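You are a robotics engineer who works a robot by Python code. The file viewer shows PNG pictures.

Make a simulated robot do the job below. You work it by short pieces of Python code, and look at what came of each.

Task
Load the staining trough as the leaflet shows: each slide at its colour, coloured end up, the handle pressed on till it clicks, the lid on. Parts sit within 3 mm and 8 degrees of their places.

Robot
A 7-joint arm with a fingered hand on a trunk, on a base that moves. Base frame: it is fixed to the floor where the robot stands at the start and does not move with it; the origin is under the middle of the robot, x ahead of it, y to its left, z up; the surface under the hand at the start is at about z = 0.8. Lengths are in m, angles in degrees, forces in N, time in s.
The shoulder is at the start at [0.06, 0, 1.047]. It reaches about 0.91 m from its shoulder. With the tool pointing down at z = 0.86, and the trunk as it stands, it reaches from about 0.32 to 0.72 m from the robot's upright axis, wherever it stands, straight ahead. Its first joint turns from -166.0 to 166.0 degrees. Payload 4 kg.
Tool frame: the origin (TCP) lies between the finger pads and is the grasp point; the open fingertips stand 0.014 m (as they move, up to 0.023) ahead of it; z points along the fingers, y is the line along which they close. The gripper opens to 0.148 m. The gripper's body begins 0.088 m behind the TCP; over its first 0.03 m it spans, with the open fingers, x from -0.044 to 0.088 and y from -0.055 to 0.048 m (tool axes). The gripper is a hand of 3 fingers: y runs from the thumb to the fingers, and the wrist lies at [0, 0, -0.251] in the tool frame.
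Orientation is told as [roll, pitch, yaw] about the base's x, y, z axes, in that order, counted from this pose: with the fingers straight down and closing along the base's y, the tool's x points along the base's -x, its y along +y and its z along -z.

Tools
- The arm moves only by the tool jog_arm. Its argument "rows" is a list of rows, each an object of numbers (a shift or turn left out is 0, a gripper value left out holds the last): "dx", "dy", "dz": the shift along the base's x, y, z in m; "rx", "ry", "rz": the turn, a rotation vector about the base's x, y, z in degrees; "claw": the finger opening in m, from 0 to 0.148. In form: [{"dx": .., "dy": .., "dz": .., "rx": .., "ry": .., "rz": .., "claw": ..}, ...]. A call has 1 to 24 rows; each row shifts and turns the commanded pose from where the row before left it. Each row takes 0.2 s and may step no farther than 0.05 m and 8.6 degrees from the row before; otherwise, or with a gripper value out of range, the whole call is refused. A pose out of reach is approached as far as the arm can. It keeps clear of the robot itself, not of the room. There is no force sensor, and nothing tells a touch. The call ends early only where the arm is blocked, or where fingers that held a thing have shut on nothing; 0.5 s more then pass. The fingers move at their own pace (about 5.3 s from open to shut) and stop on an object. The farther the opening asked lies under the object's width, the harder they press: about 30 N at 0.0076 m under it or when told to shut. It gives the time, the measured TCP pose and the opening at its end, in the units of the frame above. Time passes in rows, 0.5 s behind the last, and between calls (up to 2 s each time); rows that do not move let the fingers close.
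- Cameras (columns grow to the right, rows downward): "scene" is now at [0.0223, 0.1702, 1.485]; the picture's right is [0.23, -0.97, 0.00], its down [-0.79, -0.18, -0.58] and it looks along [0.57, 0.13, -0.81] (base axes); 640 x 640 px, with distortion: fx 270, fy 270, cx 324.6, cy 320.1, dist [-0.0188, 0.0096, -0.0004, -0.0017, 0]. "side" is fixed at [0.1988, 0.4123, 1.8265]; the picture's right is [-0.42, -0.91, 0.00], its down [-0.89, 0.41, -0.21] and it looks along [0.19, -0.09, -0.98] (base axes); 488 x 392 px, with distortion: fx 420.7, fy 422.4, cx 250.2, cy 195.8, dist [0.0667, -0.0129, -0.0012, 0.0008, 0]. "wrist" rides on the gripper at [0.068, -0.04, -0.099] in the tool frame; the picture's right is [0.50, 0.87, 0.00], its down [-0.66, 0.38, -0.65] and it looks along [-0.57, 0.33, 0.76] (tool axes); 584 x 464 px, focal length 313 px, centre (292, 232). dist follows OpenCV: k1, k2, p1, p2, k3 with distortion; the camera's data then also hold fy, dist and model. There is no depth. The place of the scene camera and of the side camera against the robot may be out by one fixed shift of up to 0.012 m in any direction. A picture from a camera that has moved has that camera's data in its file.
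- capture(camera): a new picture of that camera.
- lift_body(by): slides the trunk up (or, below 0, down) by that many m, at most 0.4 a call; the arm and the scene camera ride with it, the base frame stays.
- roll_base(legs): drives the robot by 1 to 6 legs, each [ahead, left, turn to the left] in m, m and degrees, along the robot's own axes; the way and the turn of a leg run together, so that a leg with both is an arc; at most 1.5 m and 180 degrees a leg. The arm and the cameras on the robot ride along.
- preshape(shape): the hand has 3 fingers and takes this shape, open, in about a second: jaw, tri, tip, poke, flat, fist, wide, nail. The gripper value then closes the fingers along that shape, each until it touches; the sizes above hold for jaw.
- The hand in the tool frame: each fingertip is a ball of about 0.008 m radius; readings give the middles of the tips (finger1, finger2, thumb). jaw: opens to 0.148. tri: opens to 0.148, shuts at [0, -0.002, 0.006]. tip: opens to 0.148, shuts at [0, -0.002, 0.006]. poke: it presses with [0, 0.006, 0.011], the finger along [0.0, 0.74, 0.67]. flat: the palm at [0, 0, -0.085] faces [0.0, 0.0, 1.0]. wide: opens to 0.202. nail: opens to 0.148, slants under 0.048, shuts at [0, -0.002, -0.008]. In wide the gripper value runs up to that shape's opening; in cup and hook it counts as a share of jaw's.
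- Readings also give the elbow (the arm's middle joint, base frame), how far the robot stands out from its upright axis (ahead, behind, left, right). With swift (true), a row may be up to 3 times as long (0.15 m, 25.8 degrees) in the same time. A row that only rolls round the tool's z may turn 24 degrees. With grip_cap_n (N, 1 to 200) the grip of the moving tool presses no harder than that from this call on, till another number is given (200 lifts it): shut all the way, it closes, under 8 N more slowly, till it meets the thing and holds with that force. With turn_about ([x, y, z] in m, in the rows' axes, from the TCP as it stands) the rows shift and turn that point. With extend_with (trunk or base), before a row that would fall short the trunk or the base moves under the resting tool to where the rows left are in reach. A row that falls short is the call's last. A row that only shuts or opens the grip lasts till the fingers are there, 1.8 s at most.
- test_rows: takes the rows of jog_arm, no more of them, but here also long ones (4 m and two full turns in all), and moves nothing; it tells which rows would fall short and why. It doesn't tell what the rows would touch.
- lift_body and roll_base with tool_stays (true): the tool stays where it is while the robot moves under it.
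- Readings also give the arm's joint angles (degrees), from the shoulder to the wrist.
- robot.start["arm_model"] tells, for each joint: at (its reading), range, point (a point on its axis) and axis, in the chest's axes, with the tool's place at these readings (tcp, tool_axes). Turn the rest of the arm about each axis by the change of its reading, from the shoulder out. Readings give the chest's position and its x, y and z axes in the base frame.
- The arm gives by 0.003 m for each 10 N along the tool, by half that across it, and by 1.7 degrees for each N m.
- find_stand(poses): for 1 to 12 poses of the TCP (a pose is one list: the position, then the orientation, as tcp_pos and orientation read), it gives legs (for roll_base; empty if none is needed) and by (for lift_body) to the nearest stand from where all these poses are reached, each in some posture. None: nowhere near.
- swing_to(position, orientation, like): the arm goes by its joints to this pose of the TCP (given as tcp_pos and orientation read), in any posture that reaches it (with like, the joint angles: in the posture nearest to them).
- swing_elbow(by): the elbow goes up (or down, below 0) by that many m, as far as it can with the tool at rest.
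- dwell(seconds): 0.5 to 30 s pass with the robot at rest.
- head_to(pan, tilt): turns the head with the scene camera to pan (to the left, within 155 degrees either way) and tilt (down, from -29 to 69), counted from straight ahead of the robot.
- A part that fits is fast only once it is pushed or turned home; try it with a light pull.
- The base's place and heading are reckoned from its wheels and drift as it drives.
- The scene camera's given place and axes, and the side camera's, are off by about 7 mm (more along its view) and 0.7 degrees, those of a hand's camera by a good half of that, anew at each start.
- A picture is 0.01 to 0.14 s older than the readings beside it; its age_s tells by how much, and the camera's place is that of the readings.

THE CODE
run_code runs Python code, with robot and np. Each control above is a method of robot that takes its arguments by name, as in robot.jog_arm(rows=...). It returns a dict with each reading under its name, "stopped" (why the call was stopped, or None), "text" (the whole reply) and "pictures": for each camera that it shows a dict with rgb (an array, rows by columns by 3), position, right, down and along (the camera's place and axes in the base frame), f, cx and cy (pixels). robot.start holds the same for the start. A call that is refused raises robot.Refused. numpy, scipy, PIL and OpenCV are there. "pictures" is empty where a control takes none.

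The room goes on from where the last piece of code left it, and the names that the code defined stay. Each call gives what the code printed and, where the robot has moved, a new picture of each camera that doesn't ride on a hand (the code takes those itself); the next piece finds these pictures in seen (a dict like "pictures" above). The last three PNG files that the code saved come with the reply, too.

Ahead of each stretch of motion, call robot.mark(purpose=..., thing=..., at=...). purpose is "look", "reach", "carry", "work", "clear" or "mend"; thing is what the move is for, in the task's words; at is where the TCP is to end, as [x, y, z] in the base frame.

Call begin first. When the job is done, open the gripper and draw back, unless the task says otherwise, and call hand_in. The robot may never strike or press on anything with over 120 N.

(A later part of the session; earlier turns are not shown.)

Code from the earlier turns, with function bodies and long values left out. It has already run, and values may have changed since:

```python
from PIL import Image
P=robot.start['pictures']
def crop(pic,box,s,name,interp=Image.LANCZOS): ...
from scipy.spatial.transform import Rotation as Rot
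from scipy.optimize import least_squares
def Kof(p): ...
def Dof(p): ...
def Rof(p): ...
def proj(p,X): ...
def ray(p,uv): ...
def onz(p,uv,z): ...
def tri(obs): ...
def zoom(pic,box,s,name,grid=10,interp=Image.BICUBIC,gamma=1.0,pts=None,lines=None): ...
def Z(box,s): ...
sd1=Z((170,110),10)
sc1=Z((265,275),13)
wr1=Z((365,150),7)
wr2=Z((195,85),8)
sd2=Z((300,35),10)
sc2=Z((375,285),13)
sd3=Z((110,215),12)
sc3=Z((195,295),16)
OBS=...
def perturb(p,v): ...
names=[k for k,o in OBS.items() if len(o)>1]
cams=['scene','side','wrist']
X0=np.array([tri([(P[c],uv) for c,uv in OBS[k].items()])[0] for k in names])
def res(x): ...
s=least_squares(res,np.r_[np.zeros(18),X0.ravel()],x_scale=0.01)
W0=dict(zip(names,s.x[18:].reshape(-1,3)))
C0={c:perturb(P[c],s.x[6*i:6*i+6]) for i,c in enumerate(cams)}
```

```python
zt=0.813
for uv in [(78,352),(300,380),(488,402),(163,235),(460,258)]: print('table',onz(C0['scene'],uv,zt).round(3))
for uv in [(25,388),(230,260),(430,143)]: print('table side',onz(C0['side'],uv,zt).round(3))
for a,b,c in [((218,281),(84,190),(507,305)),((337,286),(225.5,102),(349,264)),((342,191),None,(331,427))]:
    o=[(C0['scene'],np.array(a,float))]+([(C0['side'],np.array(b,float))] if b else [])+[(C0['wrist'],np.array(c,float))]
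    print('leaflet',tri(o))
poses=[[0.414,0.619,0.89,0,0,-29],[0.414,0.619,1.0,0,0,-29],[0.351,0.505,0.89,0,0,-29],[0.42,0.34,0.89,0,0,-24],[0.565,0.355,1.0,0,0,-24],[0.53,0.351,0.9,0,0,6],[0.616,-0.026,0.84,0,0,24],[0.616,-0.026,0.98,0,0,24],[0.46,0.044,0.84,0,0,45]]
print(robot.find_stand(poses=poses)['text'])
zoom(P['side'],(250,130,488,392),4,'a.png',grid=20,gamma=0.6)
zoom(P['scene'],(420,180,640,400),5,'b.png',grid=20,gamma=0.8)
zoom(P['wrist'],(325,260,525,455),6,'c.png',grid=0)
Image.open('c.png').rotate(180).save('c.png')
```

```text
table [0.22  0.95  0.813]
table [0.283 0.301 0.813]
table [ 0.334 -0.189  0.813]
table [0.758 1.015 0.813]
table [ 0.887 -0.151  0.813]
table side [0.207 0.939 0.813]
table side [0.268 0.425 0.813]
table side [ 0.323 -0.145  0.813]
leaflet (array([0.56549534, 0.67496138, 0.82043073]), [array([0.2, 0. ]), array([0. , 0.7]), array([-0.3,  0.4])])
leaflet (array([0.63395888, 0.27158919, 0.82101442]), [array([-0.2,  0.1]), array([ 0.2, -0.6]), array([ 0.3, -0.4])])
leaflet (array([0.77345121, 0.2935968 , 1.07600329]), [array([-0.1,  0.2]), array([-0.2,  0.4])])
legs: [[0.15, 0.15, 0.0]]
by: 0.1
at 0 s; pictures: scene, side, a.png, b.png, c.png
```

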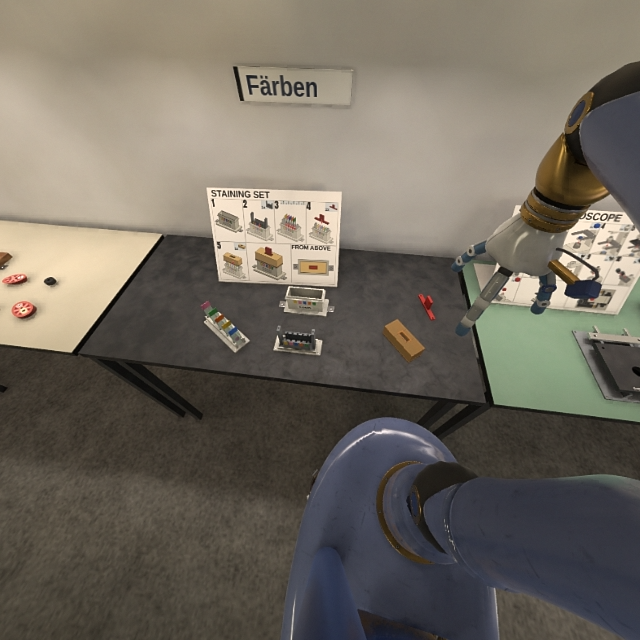

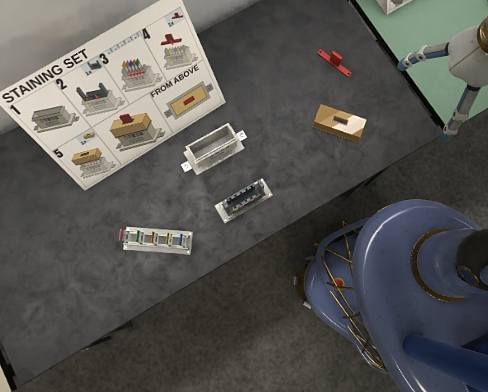

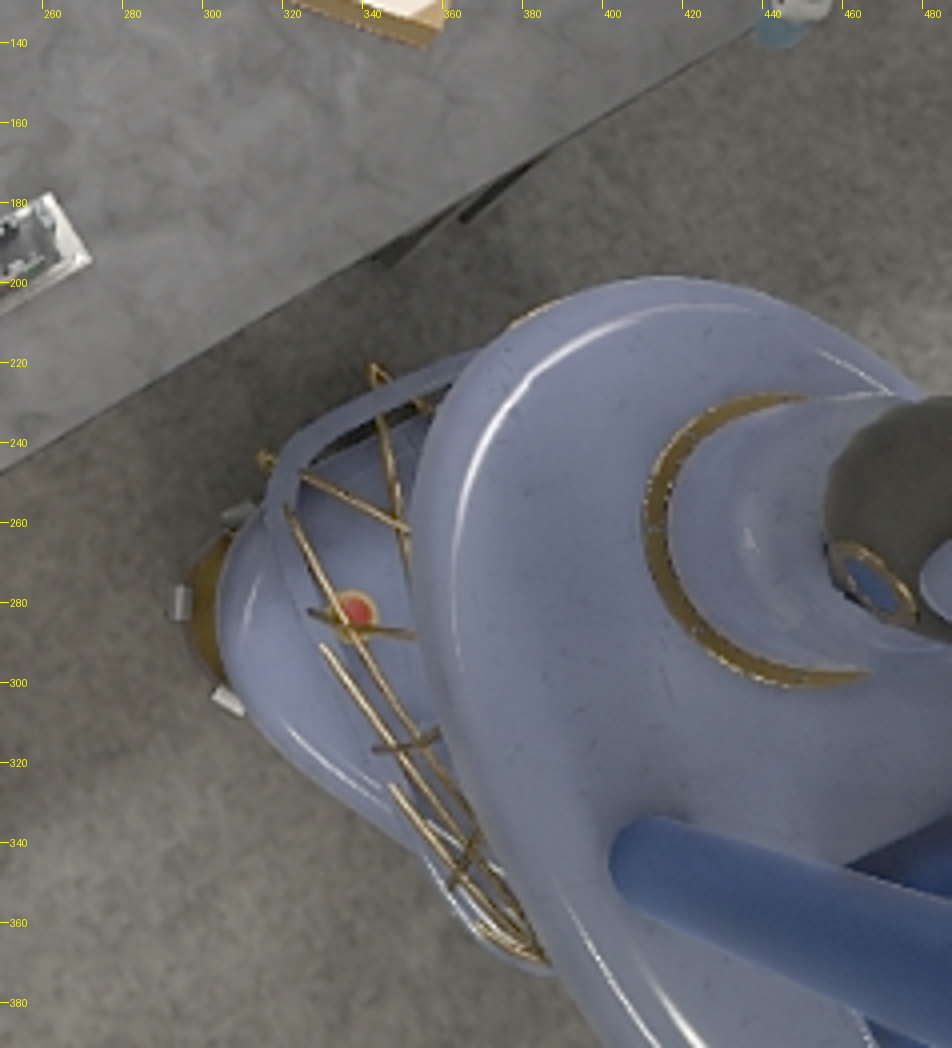

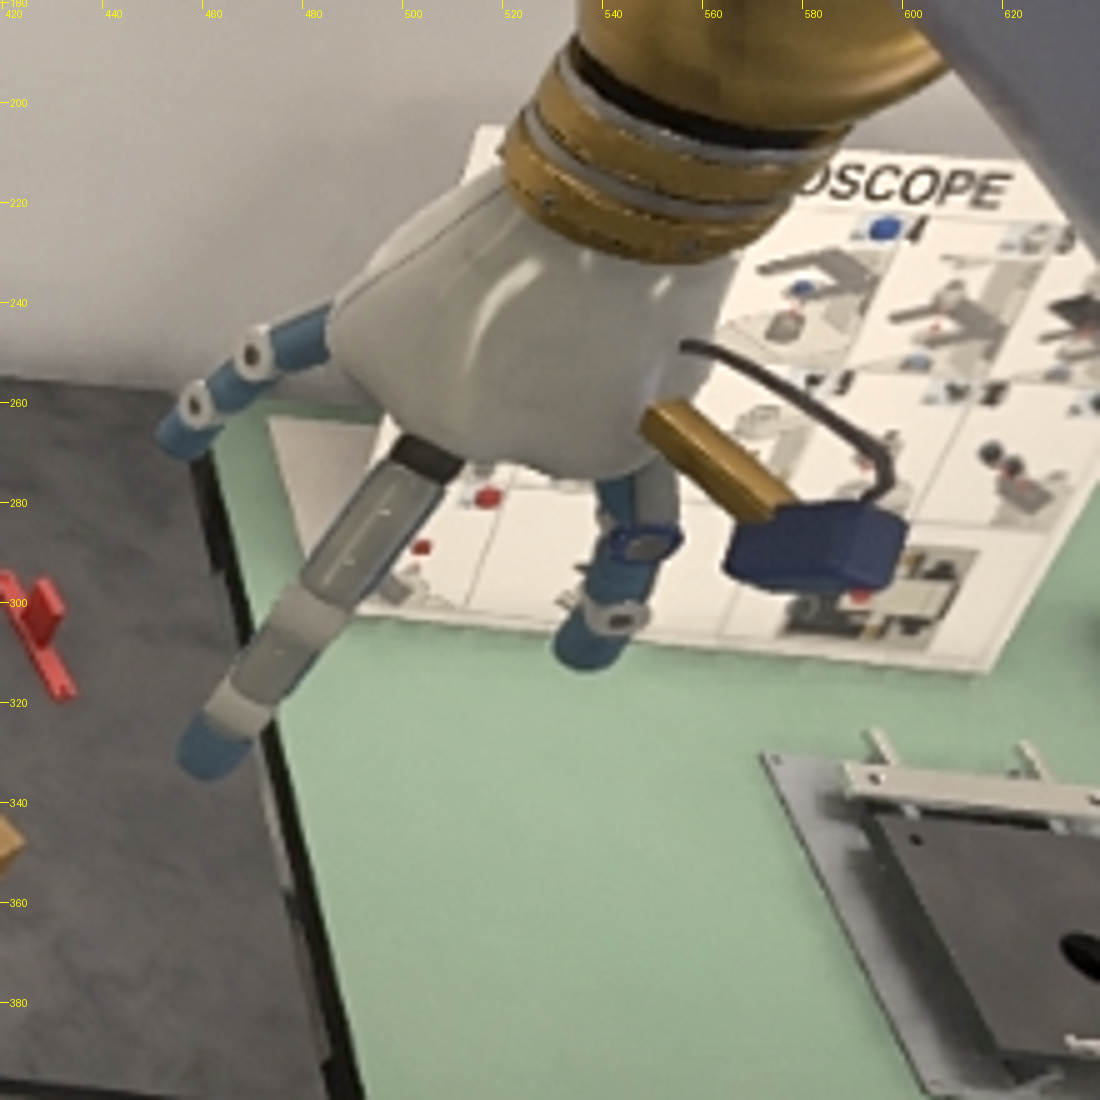

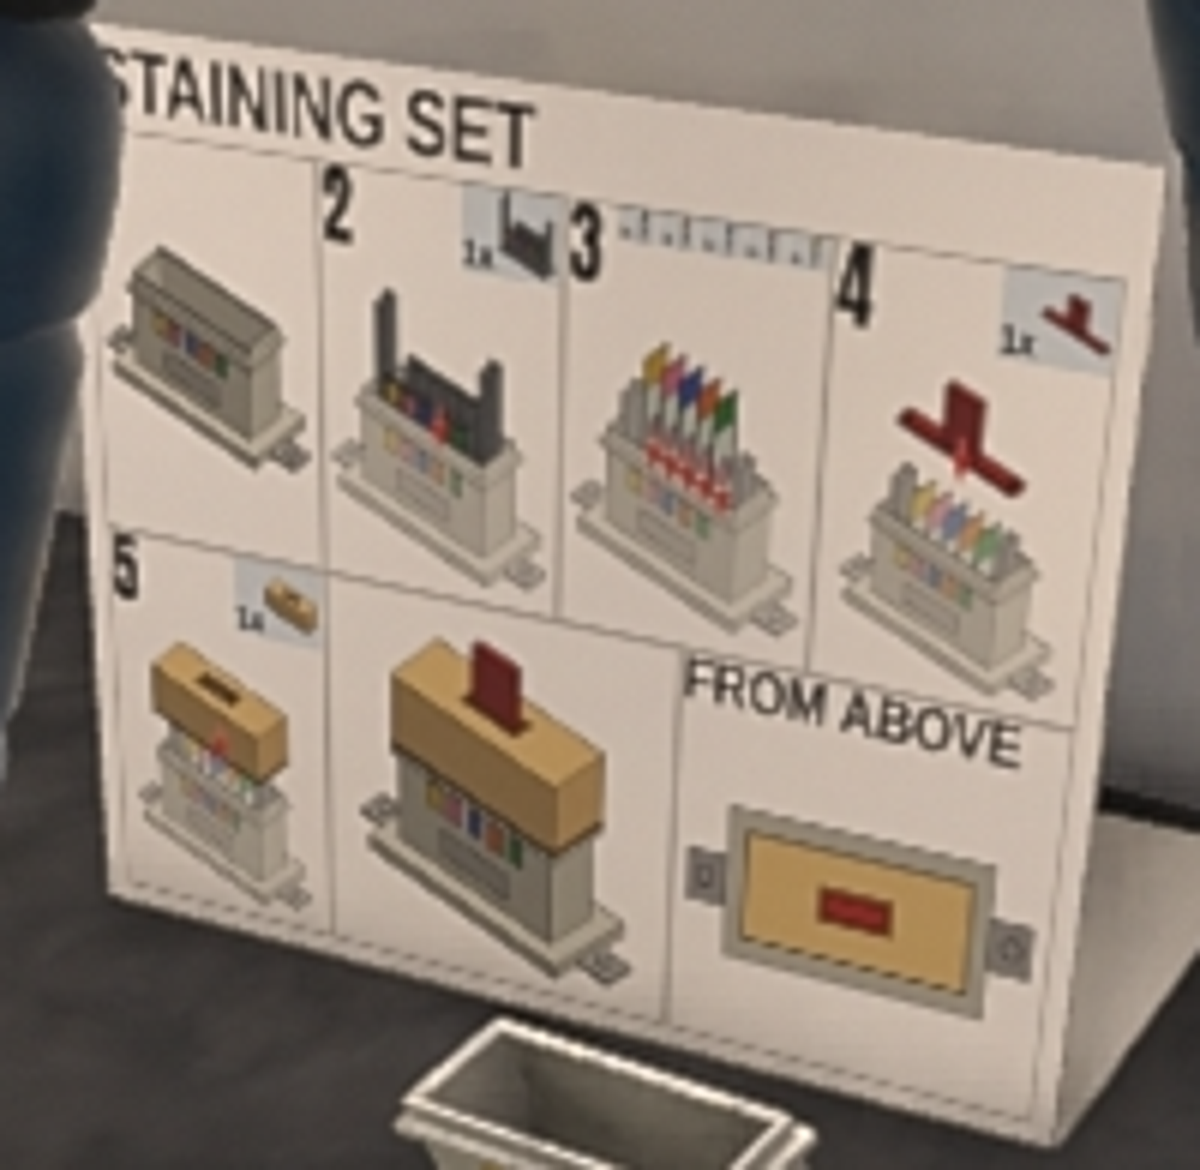

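```python
for uv in [(370,216),(390,203),(415,198)]: print('trunk',onz(C0['side'],uv,0.8).round(3))
robot.mark(purpose='reach',thing='rack',at=[0.357,0.147,1.162])
r=robot.roll_base(legs=[[0,0.17,0]])
print(r['text']); print(r['pictures'].keys())
PICS={'w0':P['wrist']}
def snap(name,cam='wrist'):
    q=robot.capture(camera=cam); p=q['pictures'][cam]; PICS[name]=p; return p
p=snap('w1'); print({a:b for a,b in p.items() if a!='rgb'})
zoom(p,(0,0,584,464),2,'a.png',grid=50)
```

```text
trunk [0.223 0.071 0.8  ]
trunk [0.231 0.011 0.8  ]
trunk [ 0.217 -0.05   0.8  ]
time_s: 1.8
tcp_pos: [0.3555, 0.1418, 1.16]
orientation: [0.0, 0.0, 0.1]
opening: 0.1479
shape: jaw
fingertips: [[0.0706, 0.0408, 0.0056], [-0.0711, 0.0406, 0.0056], [0.0, -0.0815, 0.0065]]
joint angles: [-9.8, -11.1, -11.7, 102.4, -2.3, 88.5, -91.6]
elbow: [0.0289, 0.1549, 1.3844]
trunk travel left (down, up): [-0.482, 0.108]
robot x, y, heading: [-0.0011, 0.1679, 0.3]
stands out: [0.439, 0.285, 0.34, 0.277]
chest position: [-0.001, 0.1657, 1.0472]
chest axes: [[1.0, -0.0005, 0.0], [0.0005, 1.0, 0.0003], [0.0, -0.0003, 1.0]]
head pan, tilt: [13.2, 54.3]
dict_keys([])
{'position': array([0.287 , 0.1034, 1.2599]), 'right': array([-0.4996,  0.8663, -0.0011]), 'down': array([0.655 , 0.3786, 0.654 ]), 'along': array([ 0.5669,  0.326 , -0.7565]), 'f': 312.8, 'cx': 292.0, 'cy': 232.0, 'age_s': 0.041}
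at 2 s; pictures: scene, side, a.png
```

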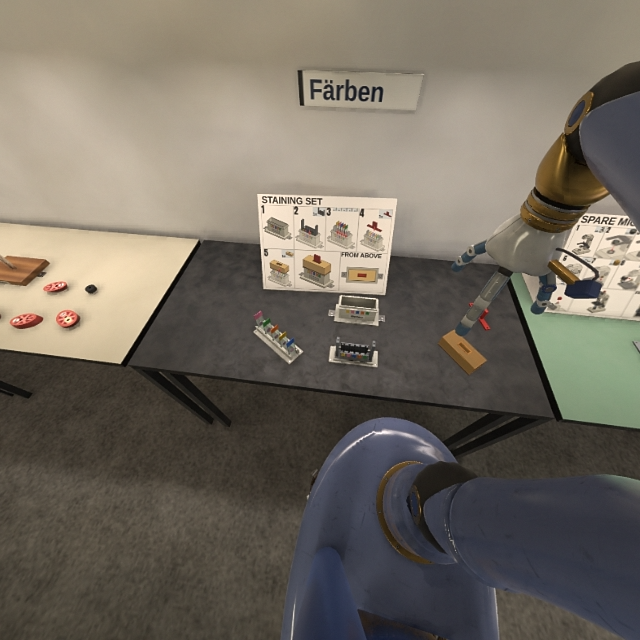

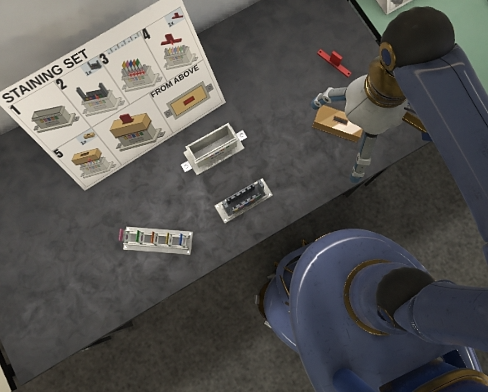

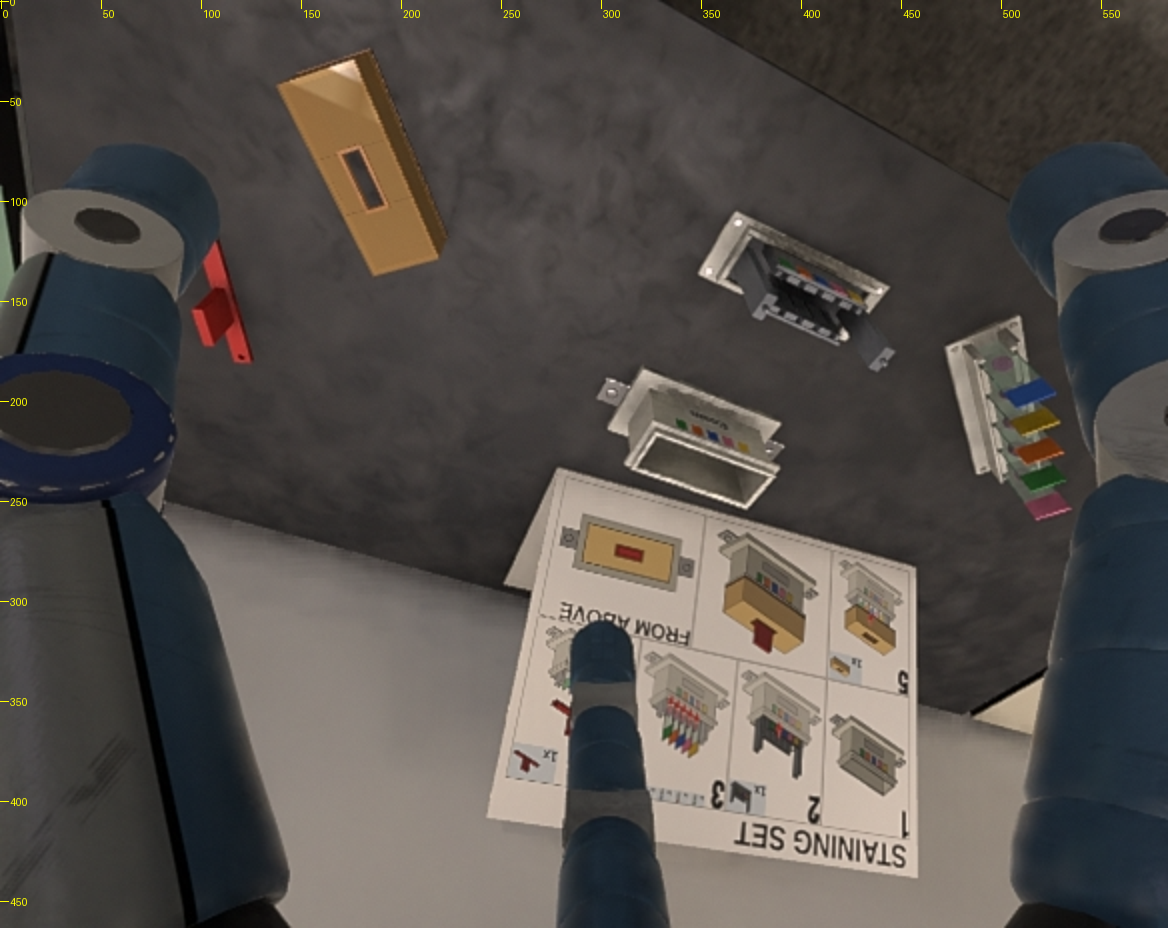

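```python
PICS['sc0']=P['scene'];PICS['sd0']=P['side'];PICS['sc1']=seen['scene']
R0=np.diag([-1.,1,-1])
CMD=dict(p=np.array([0.3555,0.1422,1.1610]),R=Rot.from_euler('z',0.0,degrees=True),claw=0.148)
LOG=[]
def ori(o):
    if isinstance(o,Rot): return o
    if np.isscalar(o): return Rot.from_euler('z',o,degrees=True)
    return Rot.from_euler('xyz',o,degrees=True)
def mkrows(poses):
    rows=[];p=CMD['p'].copy();R=CMD['R']
    for q,Q,c in poses:
        d=np.array(q)-p; rv=(Q*R.inv()).as_rotvec(degrees=True)
        row=dict(dx=d[0],dy=d[1],dz=d[2],rx=rv[0],ry=rv[1],rz=rv[2]); row={k:float(v) for k,v in row.items()}
        if c is not None: row['claw']=float(c)
        rows.append(row);p=np.array(q);R=Q
    return rows
def brief(r):
    print('stopped',r['stopped'],'t',r['time_s'],'tcp',r['tcp_pos'],r['orientation'],'open',r['opening'],'| cmd',CMD['p'].round(4),CMD['R'].as_euler('xyz',degrees=True).round(2))
    print('  tips',r['fingertips'],'q',r['joint angles'],'chest',r['chest position'])
def run(poses,**kw):
    rows=mkrows(poses); r=robot.jog_arm(rows=rows,**kw)
    CMD['p']=np.array(poses[-1][0],float);CMD['R']=poses[-1][1]
    for _,_,c in poses:
        if c is not None: CMD['claw']=c
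    LOG.append((dict(CMD),{k:v for k,v in r.items() if k!='pictures'})); brief(r)
    if r['stopped']: print(r['text'])
    return r
def ease(n):
    t=np.arange(1,n+1)/n; return 0.5*t+0.5*(3*t*t-2*t**3)
def line(p,o=None,claw=None,step=0.03,n=None,p0=None,Rs=None):
    p0=CMD['p'] if p0 is None else np.array(p0); Rs=CMD['R'] if Rs is None else Rs
    p=np.array(p,float); R1=Rs if o is None else ori(o); rv=(R1*Rs.inv()).as_rotvec()
    if n is None: n=int(max(1,np.ceil(np.linalg.norm(p-p0)/step),np.ceil(np.degrees(np.linalg.norm(rv))/6.5)))
    return [(p0+s*(p-p0),Rot.from_rotvec(s*rv)*Rs,claw if i==0 else None) for i,s in enumerate(ease(n))]
def snap(name,cam='wrist'):
    q=robot.capture(camera=cam); p=dict(q['pictures'][cam]); p['cmd']=dict(CMD); p['read']=LOG[-1][1] if LOG else None; PICS[name]=p; return p
PICS['w1']=dict(PICS['w1'],cmd=dict(CMD),read=r)
robot.mark(purpose='reach',thing='rack',at=[0.419,0.339,0.896])
r=run(line([0.40,0.285,1.02],-17))
p=snap('w2'); print({a:b for a,b in p.items() if a not in('rgb','read')})
zoom(p,(0,0,584,464),2,'a.png',grid=50)
```

```text
stopped None t 3.7 tcp [0.4006, 0.285, 1.0206] [-0.2, 0.1, -17.0] open 0.1479 | cmd [0.4   0.285 1.02 ] [  0.   0. -17.]
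  tips [[0.0706, 0.0408, 0.0056], [-0.0711, 0.0406, 0.0056], [0.0, -0.0815, 0.0065]] q [-17.7, 3.2, 1.7, 112.8, -0.3, 64.1, -53.5] chest [-0.0011, 0.1657, 1.0472]
{'position': array([0.3223, 0.2674, 1.1203]), 'right': array([-0.225 ,  0.9744, -0.0028]), 'down': array([0.7387, 0.1725, 0.6516]), 'along': array([ 0.6353,  0.1445, -0.7585]), 'f': 312.8, 'cx': 292.0, 'cy': 232.0, 'age_s': 0.047, 'cmd': {'p': array([0.4  , 0.285, 1.02 ]), 'R': Rotation.from_matrix(array([[ 0.95630476,  0.2923717 ,  0.        ],
                            [-0.2923717 ,  0.95630476, -0.        ],
                            [-0.        ,  0.        ,  1.        ]])), 'claw': 0.148}}
at 4 s; pictures: scene, side, a.png
```

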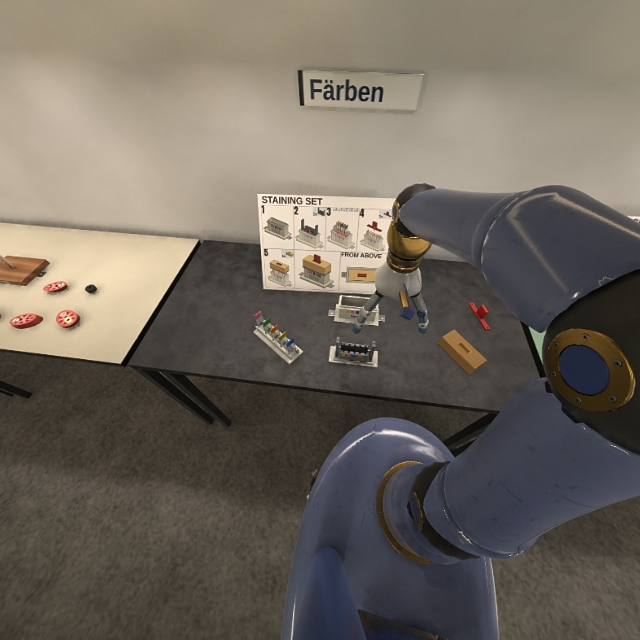

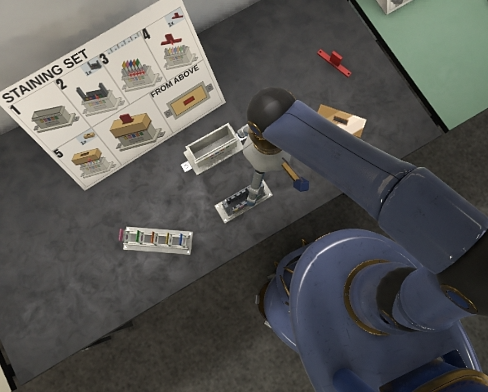

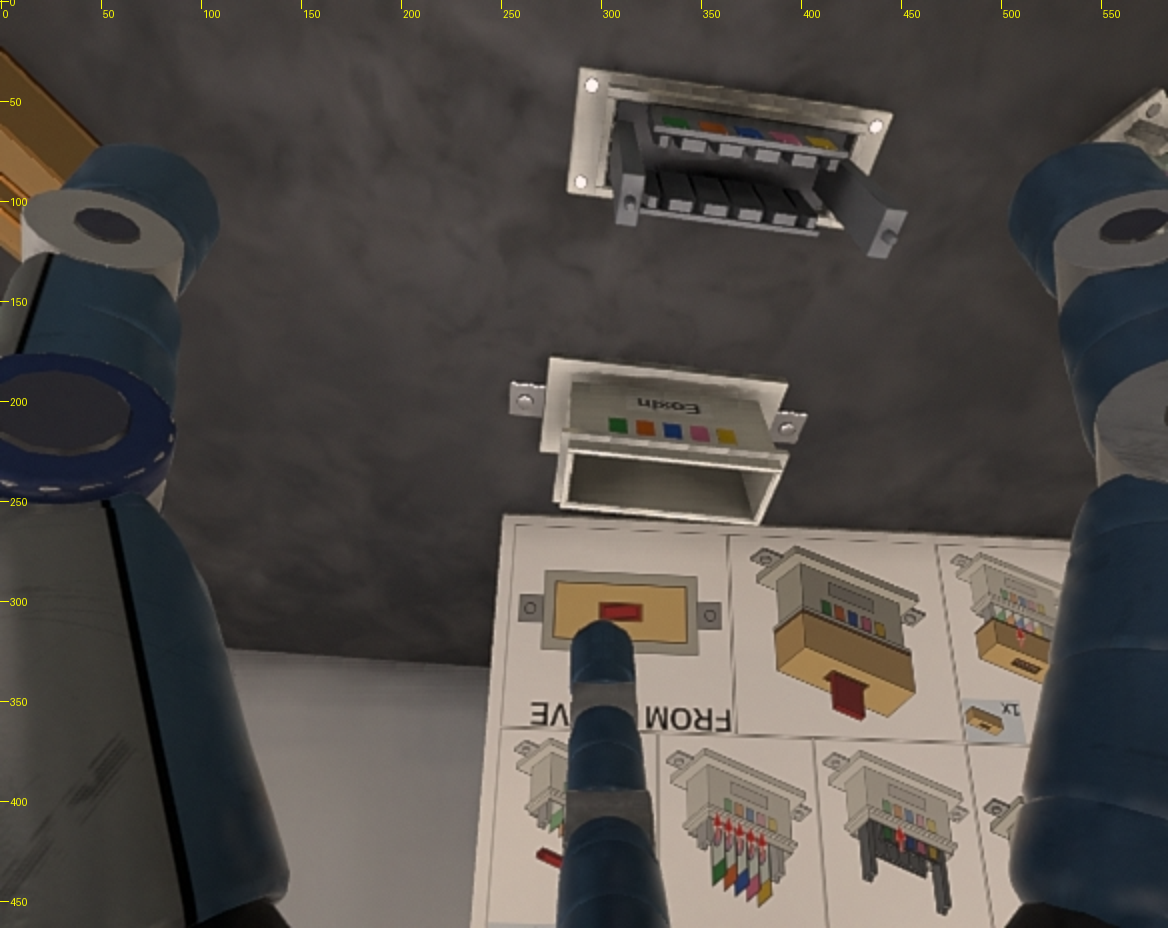

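```python
r=run(line([0.419,0.339,0.945],-24))
p=snap('w3'); print({a:b for a,b in p.items() if a not in('rgb','read','cmd')})
zoom(p,(0,0,584,464),2,'a.png',grid=50)
zoom(PICS['w2'],(275,25,465,140),7,'b.png')
zoom(p,(185,15,415,150),6,'c.png')
```

```text
stopped None t 4.9 tcp [0.419, 0.3389, 0.9449] [-0.1, -0.2, -23.8] open 0.1479 | cmd [0.419 0.339 0.945] [  0.   0. -24.]
  tips [[0.0706, 0.0408, 0.0056], [-0.0711, 0.0406, 0.0056], [0.0, -0.0815, 0.0065]] q [-22.5, 14.6, 4.0, 112.8, -1.5, 52.5, -38.9] chest [-0.0011, 0.1656, 1.0472]
{'position': array([0.3402, 0.3313, 1.0437]), 'right': array([-0.1076,  0.9942, -0.0027]), 'down': array([0.7503, 0.0829, 0.6558]), 'along': array([ 0.6523,  0.0685, -0.7549]), 'f': 312.8, 'cx': 292.0, 'cy': 232.0, 'age_s': 0.044}
at 5 s; pictures: scene, side, a.png, b.png, c.png
```

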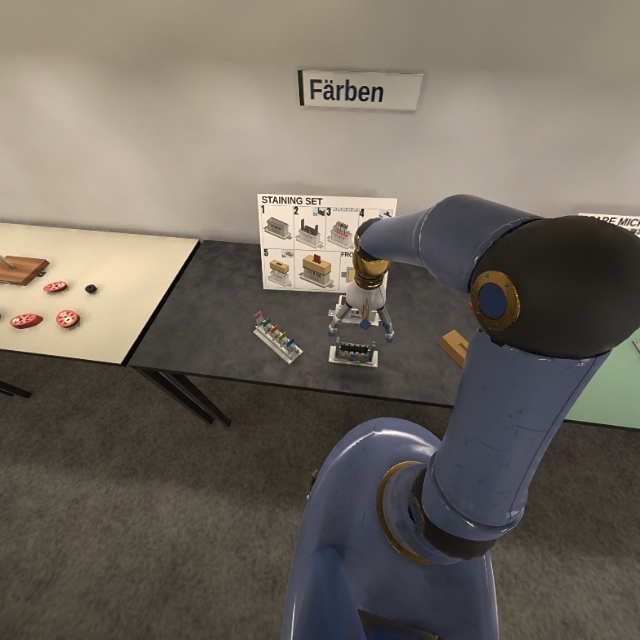

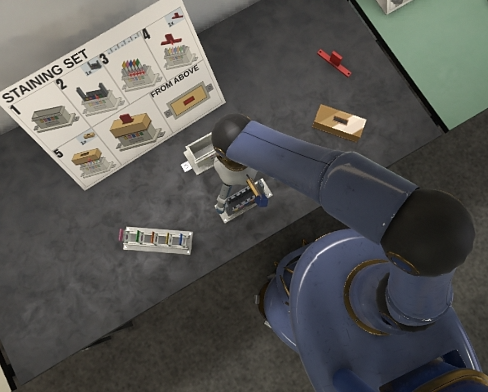

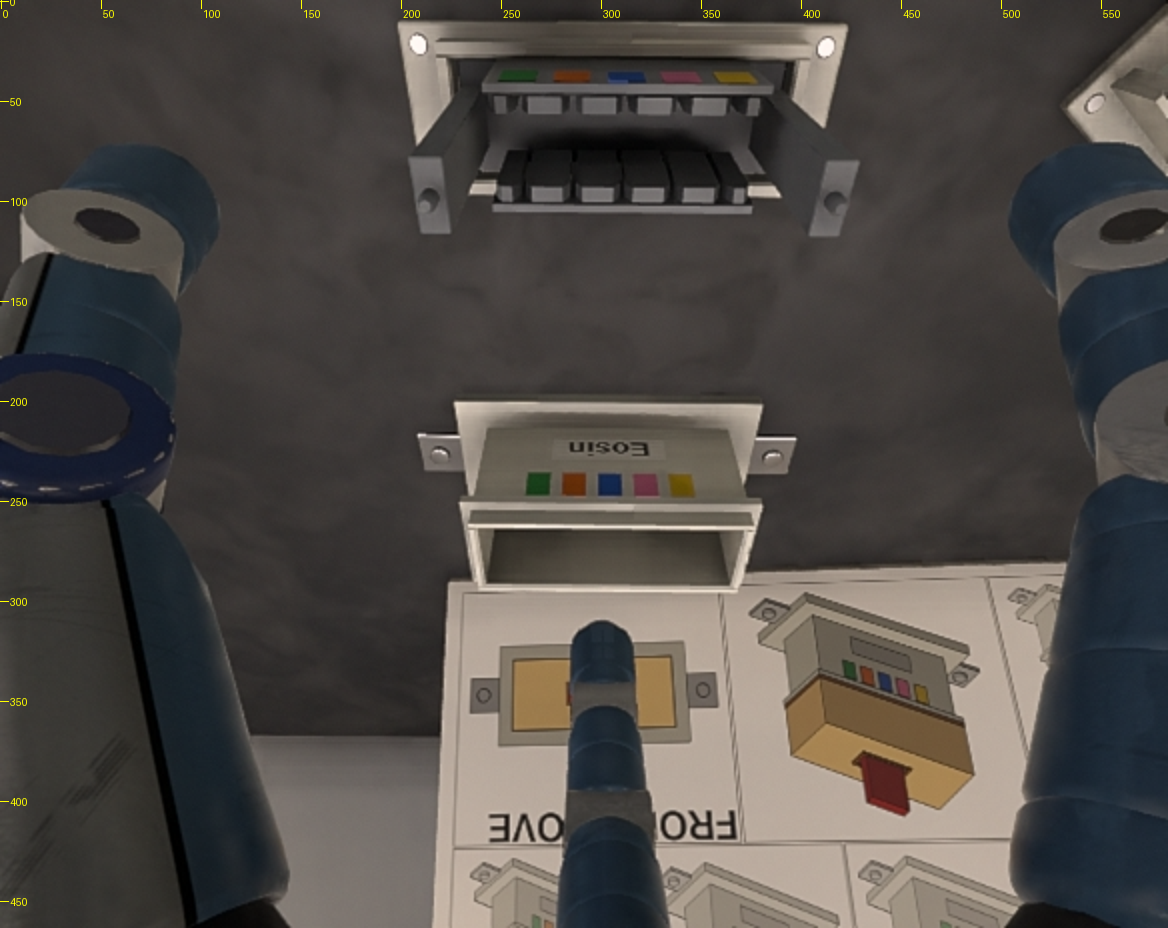

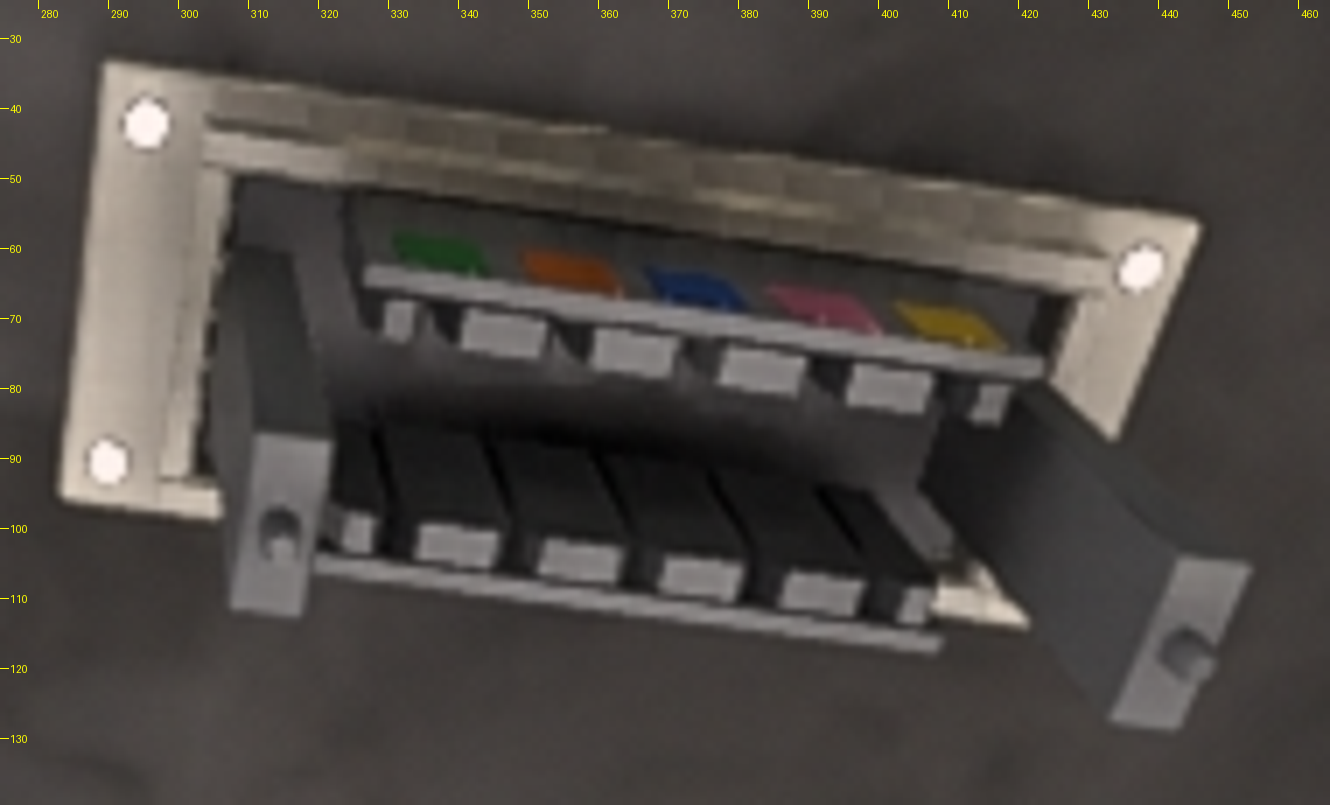

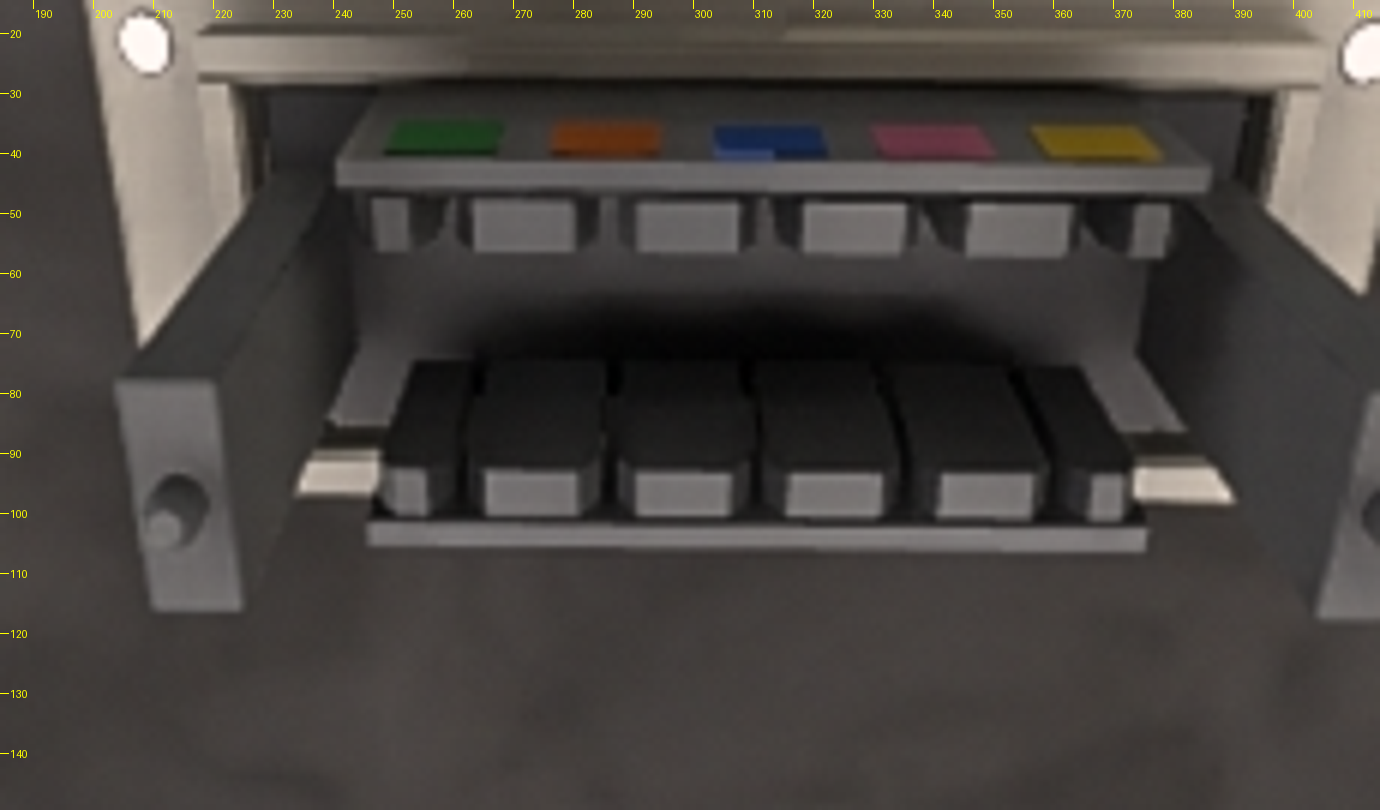

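```python
zoom(PICS['w3'],(195,5,435,125),6,'a.png',gamma=0.8)
zoom(PICS['w3'],(200,192,405,302),7,'b.png')
zoom(PICS['w2'],(248,172,410,268),8,'c.png')
```

```text
at 5 s; pictures: a.png, b.png, c.png
```

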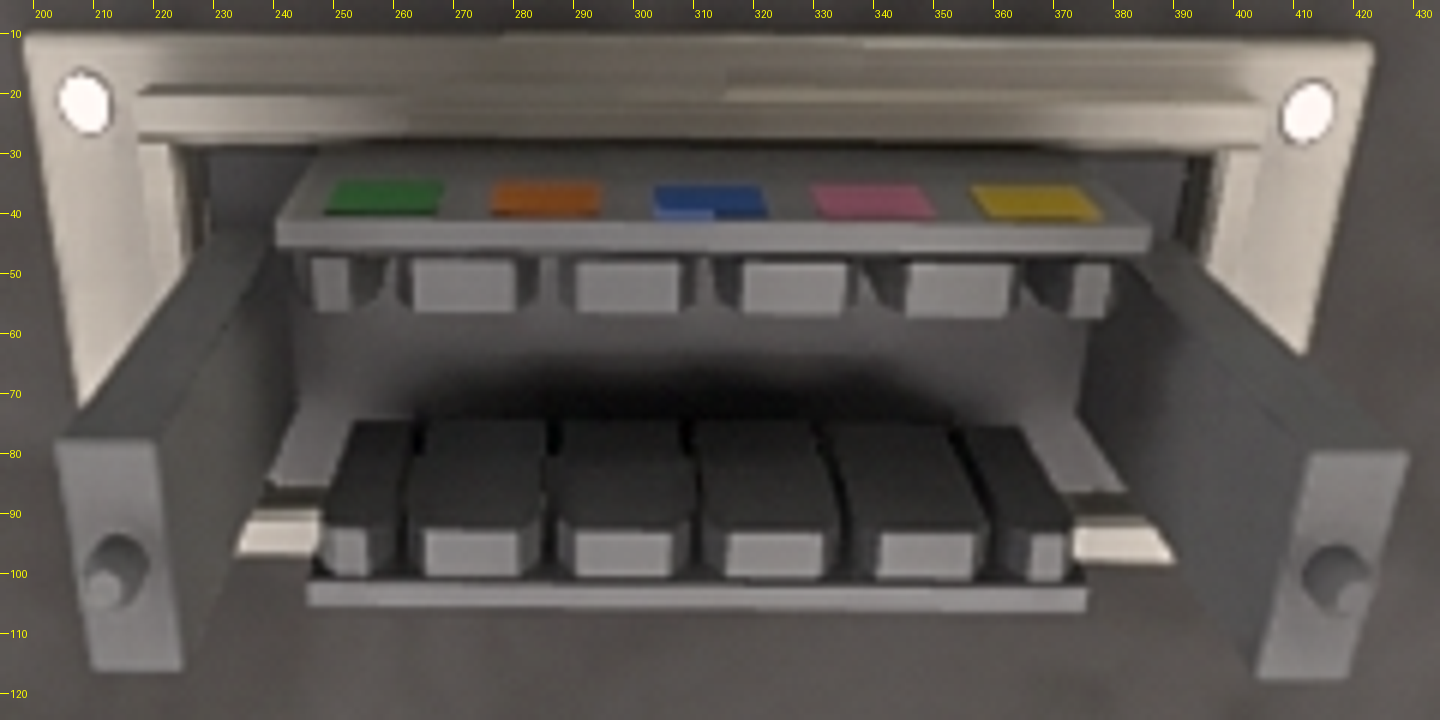

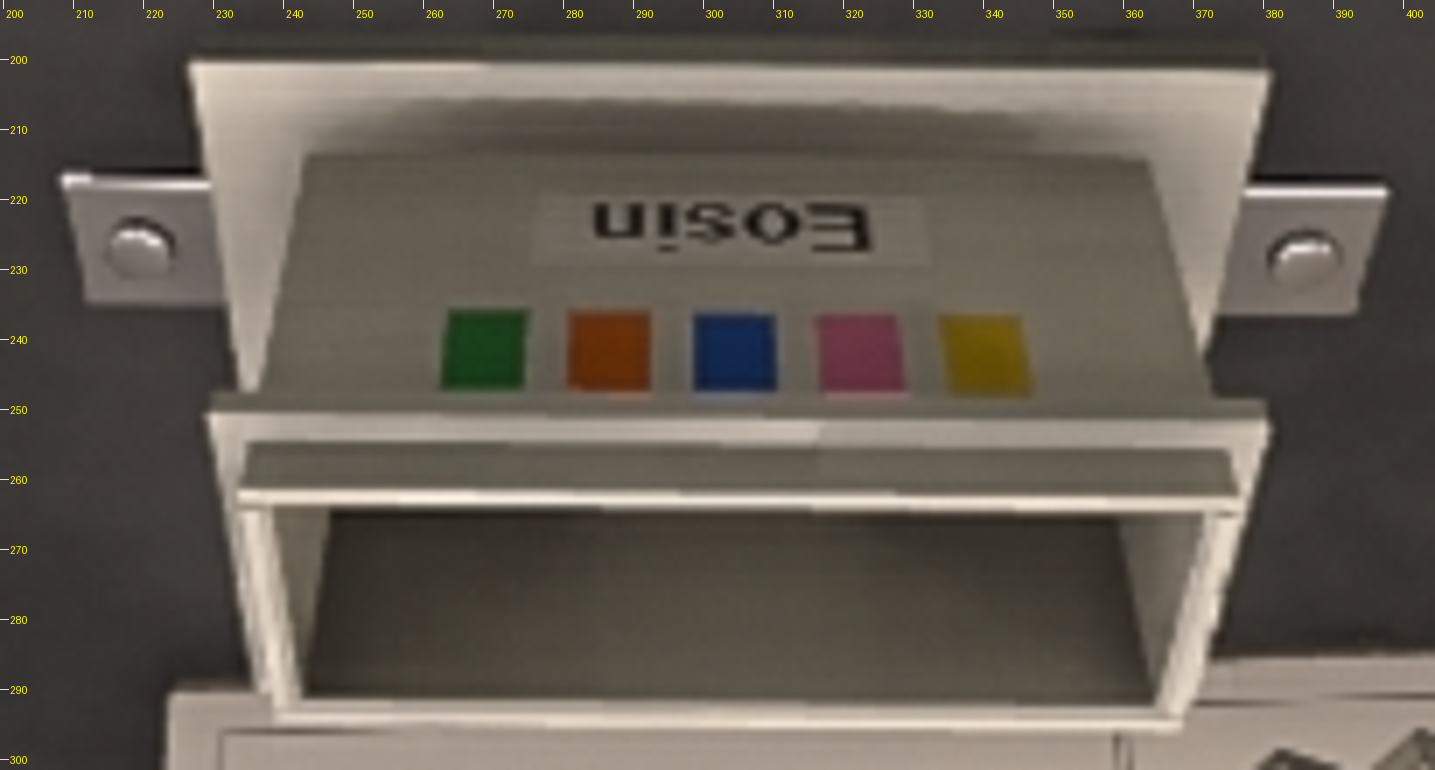

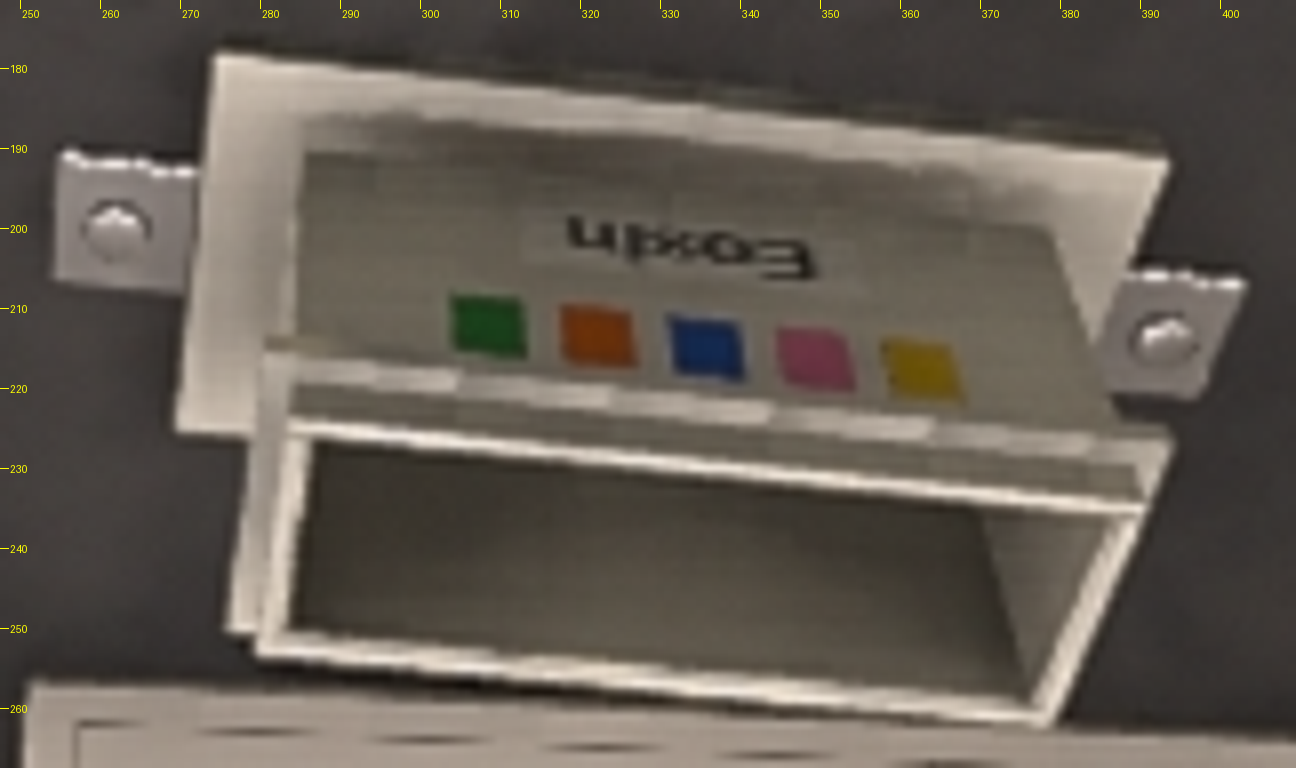

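```python
zoom(PICS['w1'],(290,100,455,260),7,'a.png',gamma=0.8)
zoom(PICS['w1'],(465,150,545,265),10,'b.png',gamma=0.8)
zoom(PICS['w1'],(85,15,235,190),7,'c.png',gamma=0.8)
```

```text
at 5 s; pictures: a.png, b.png, c.png
```

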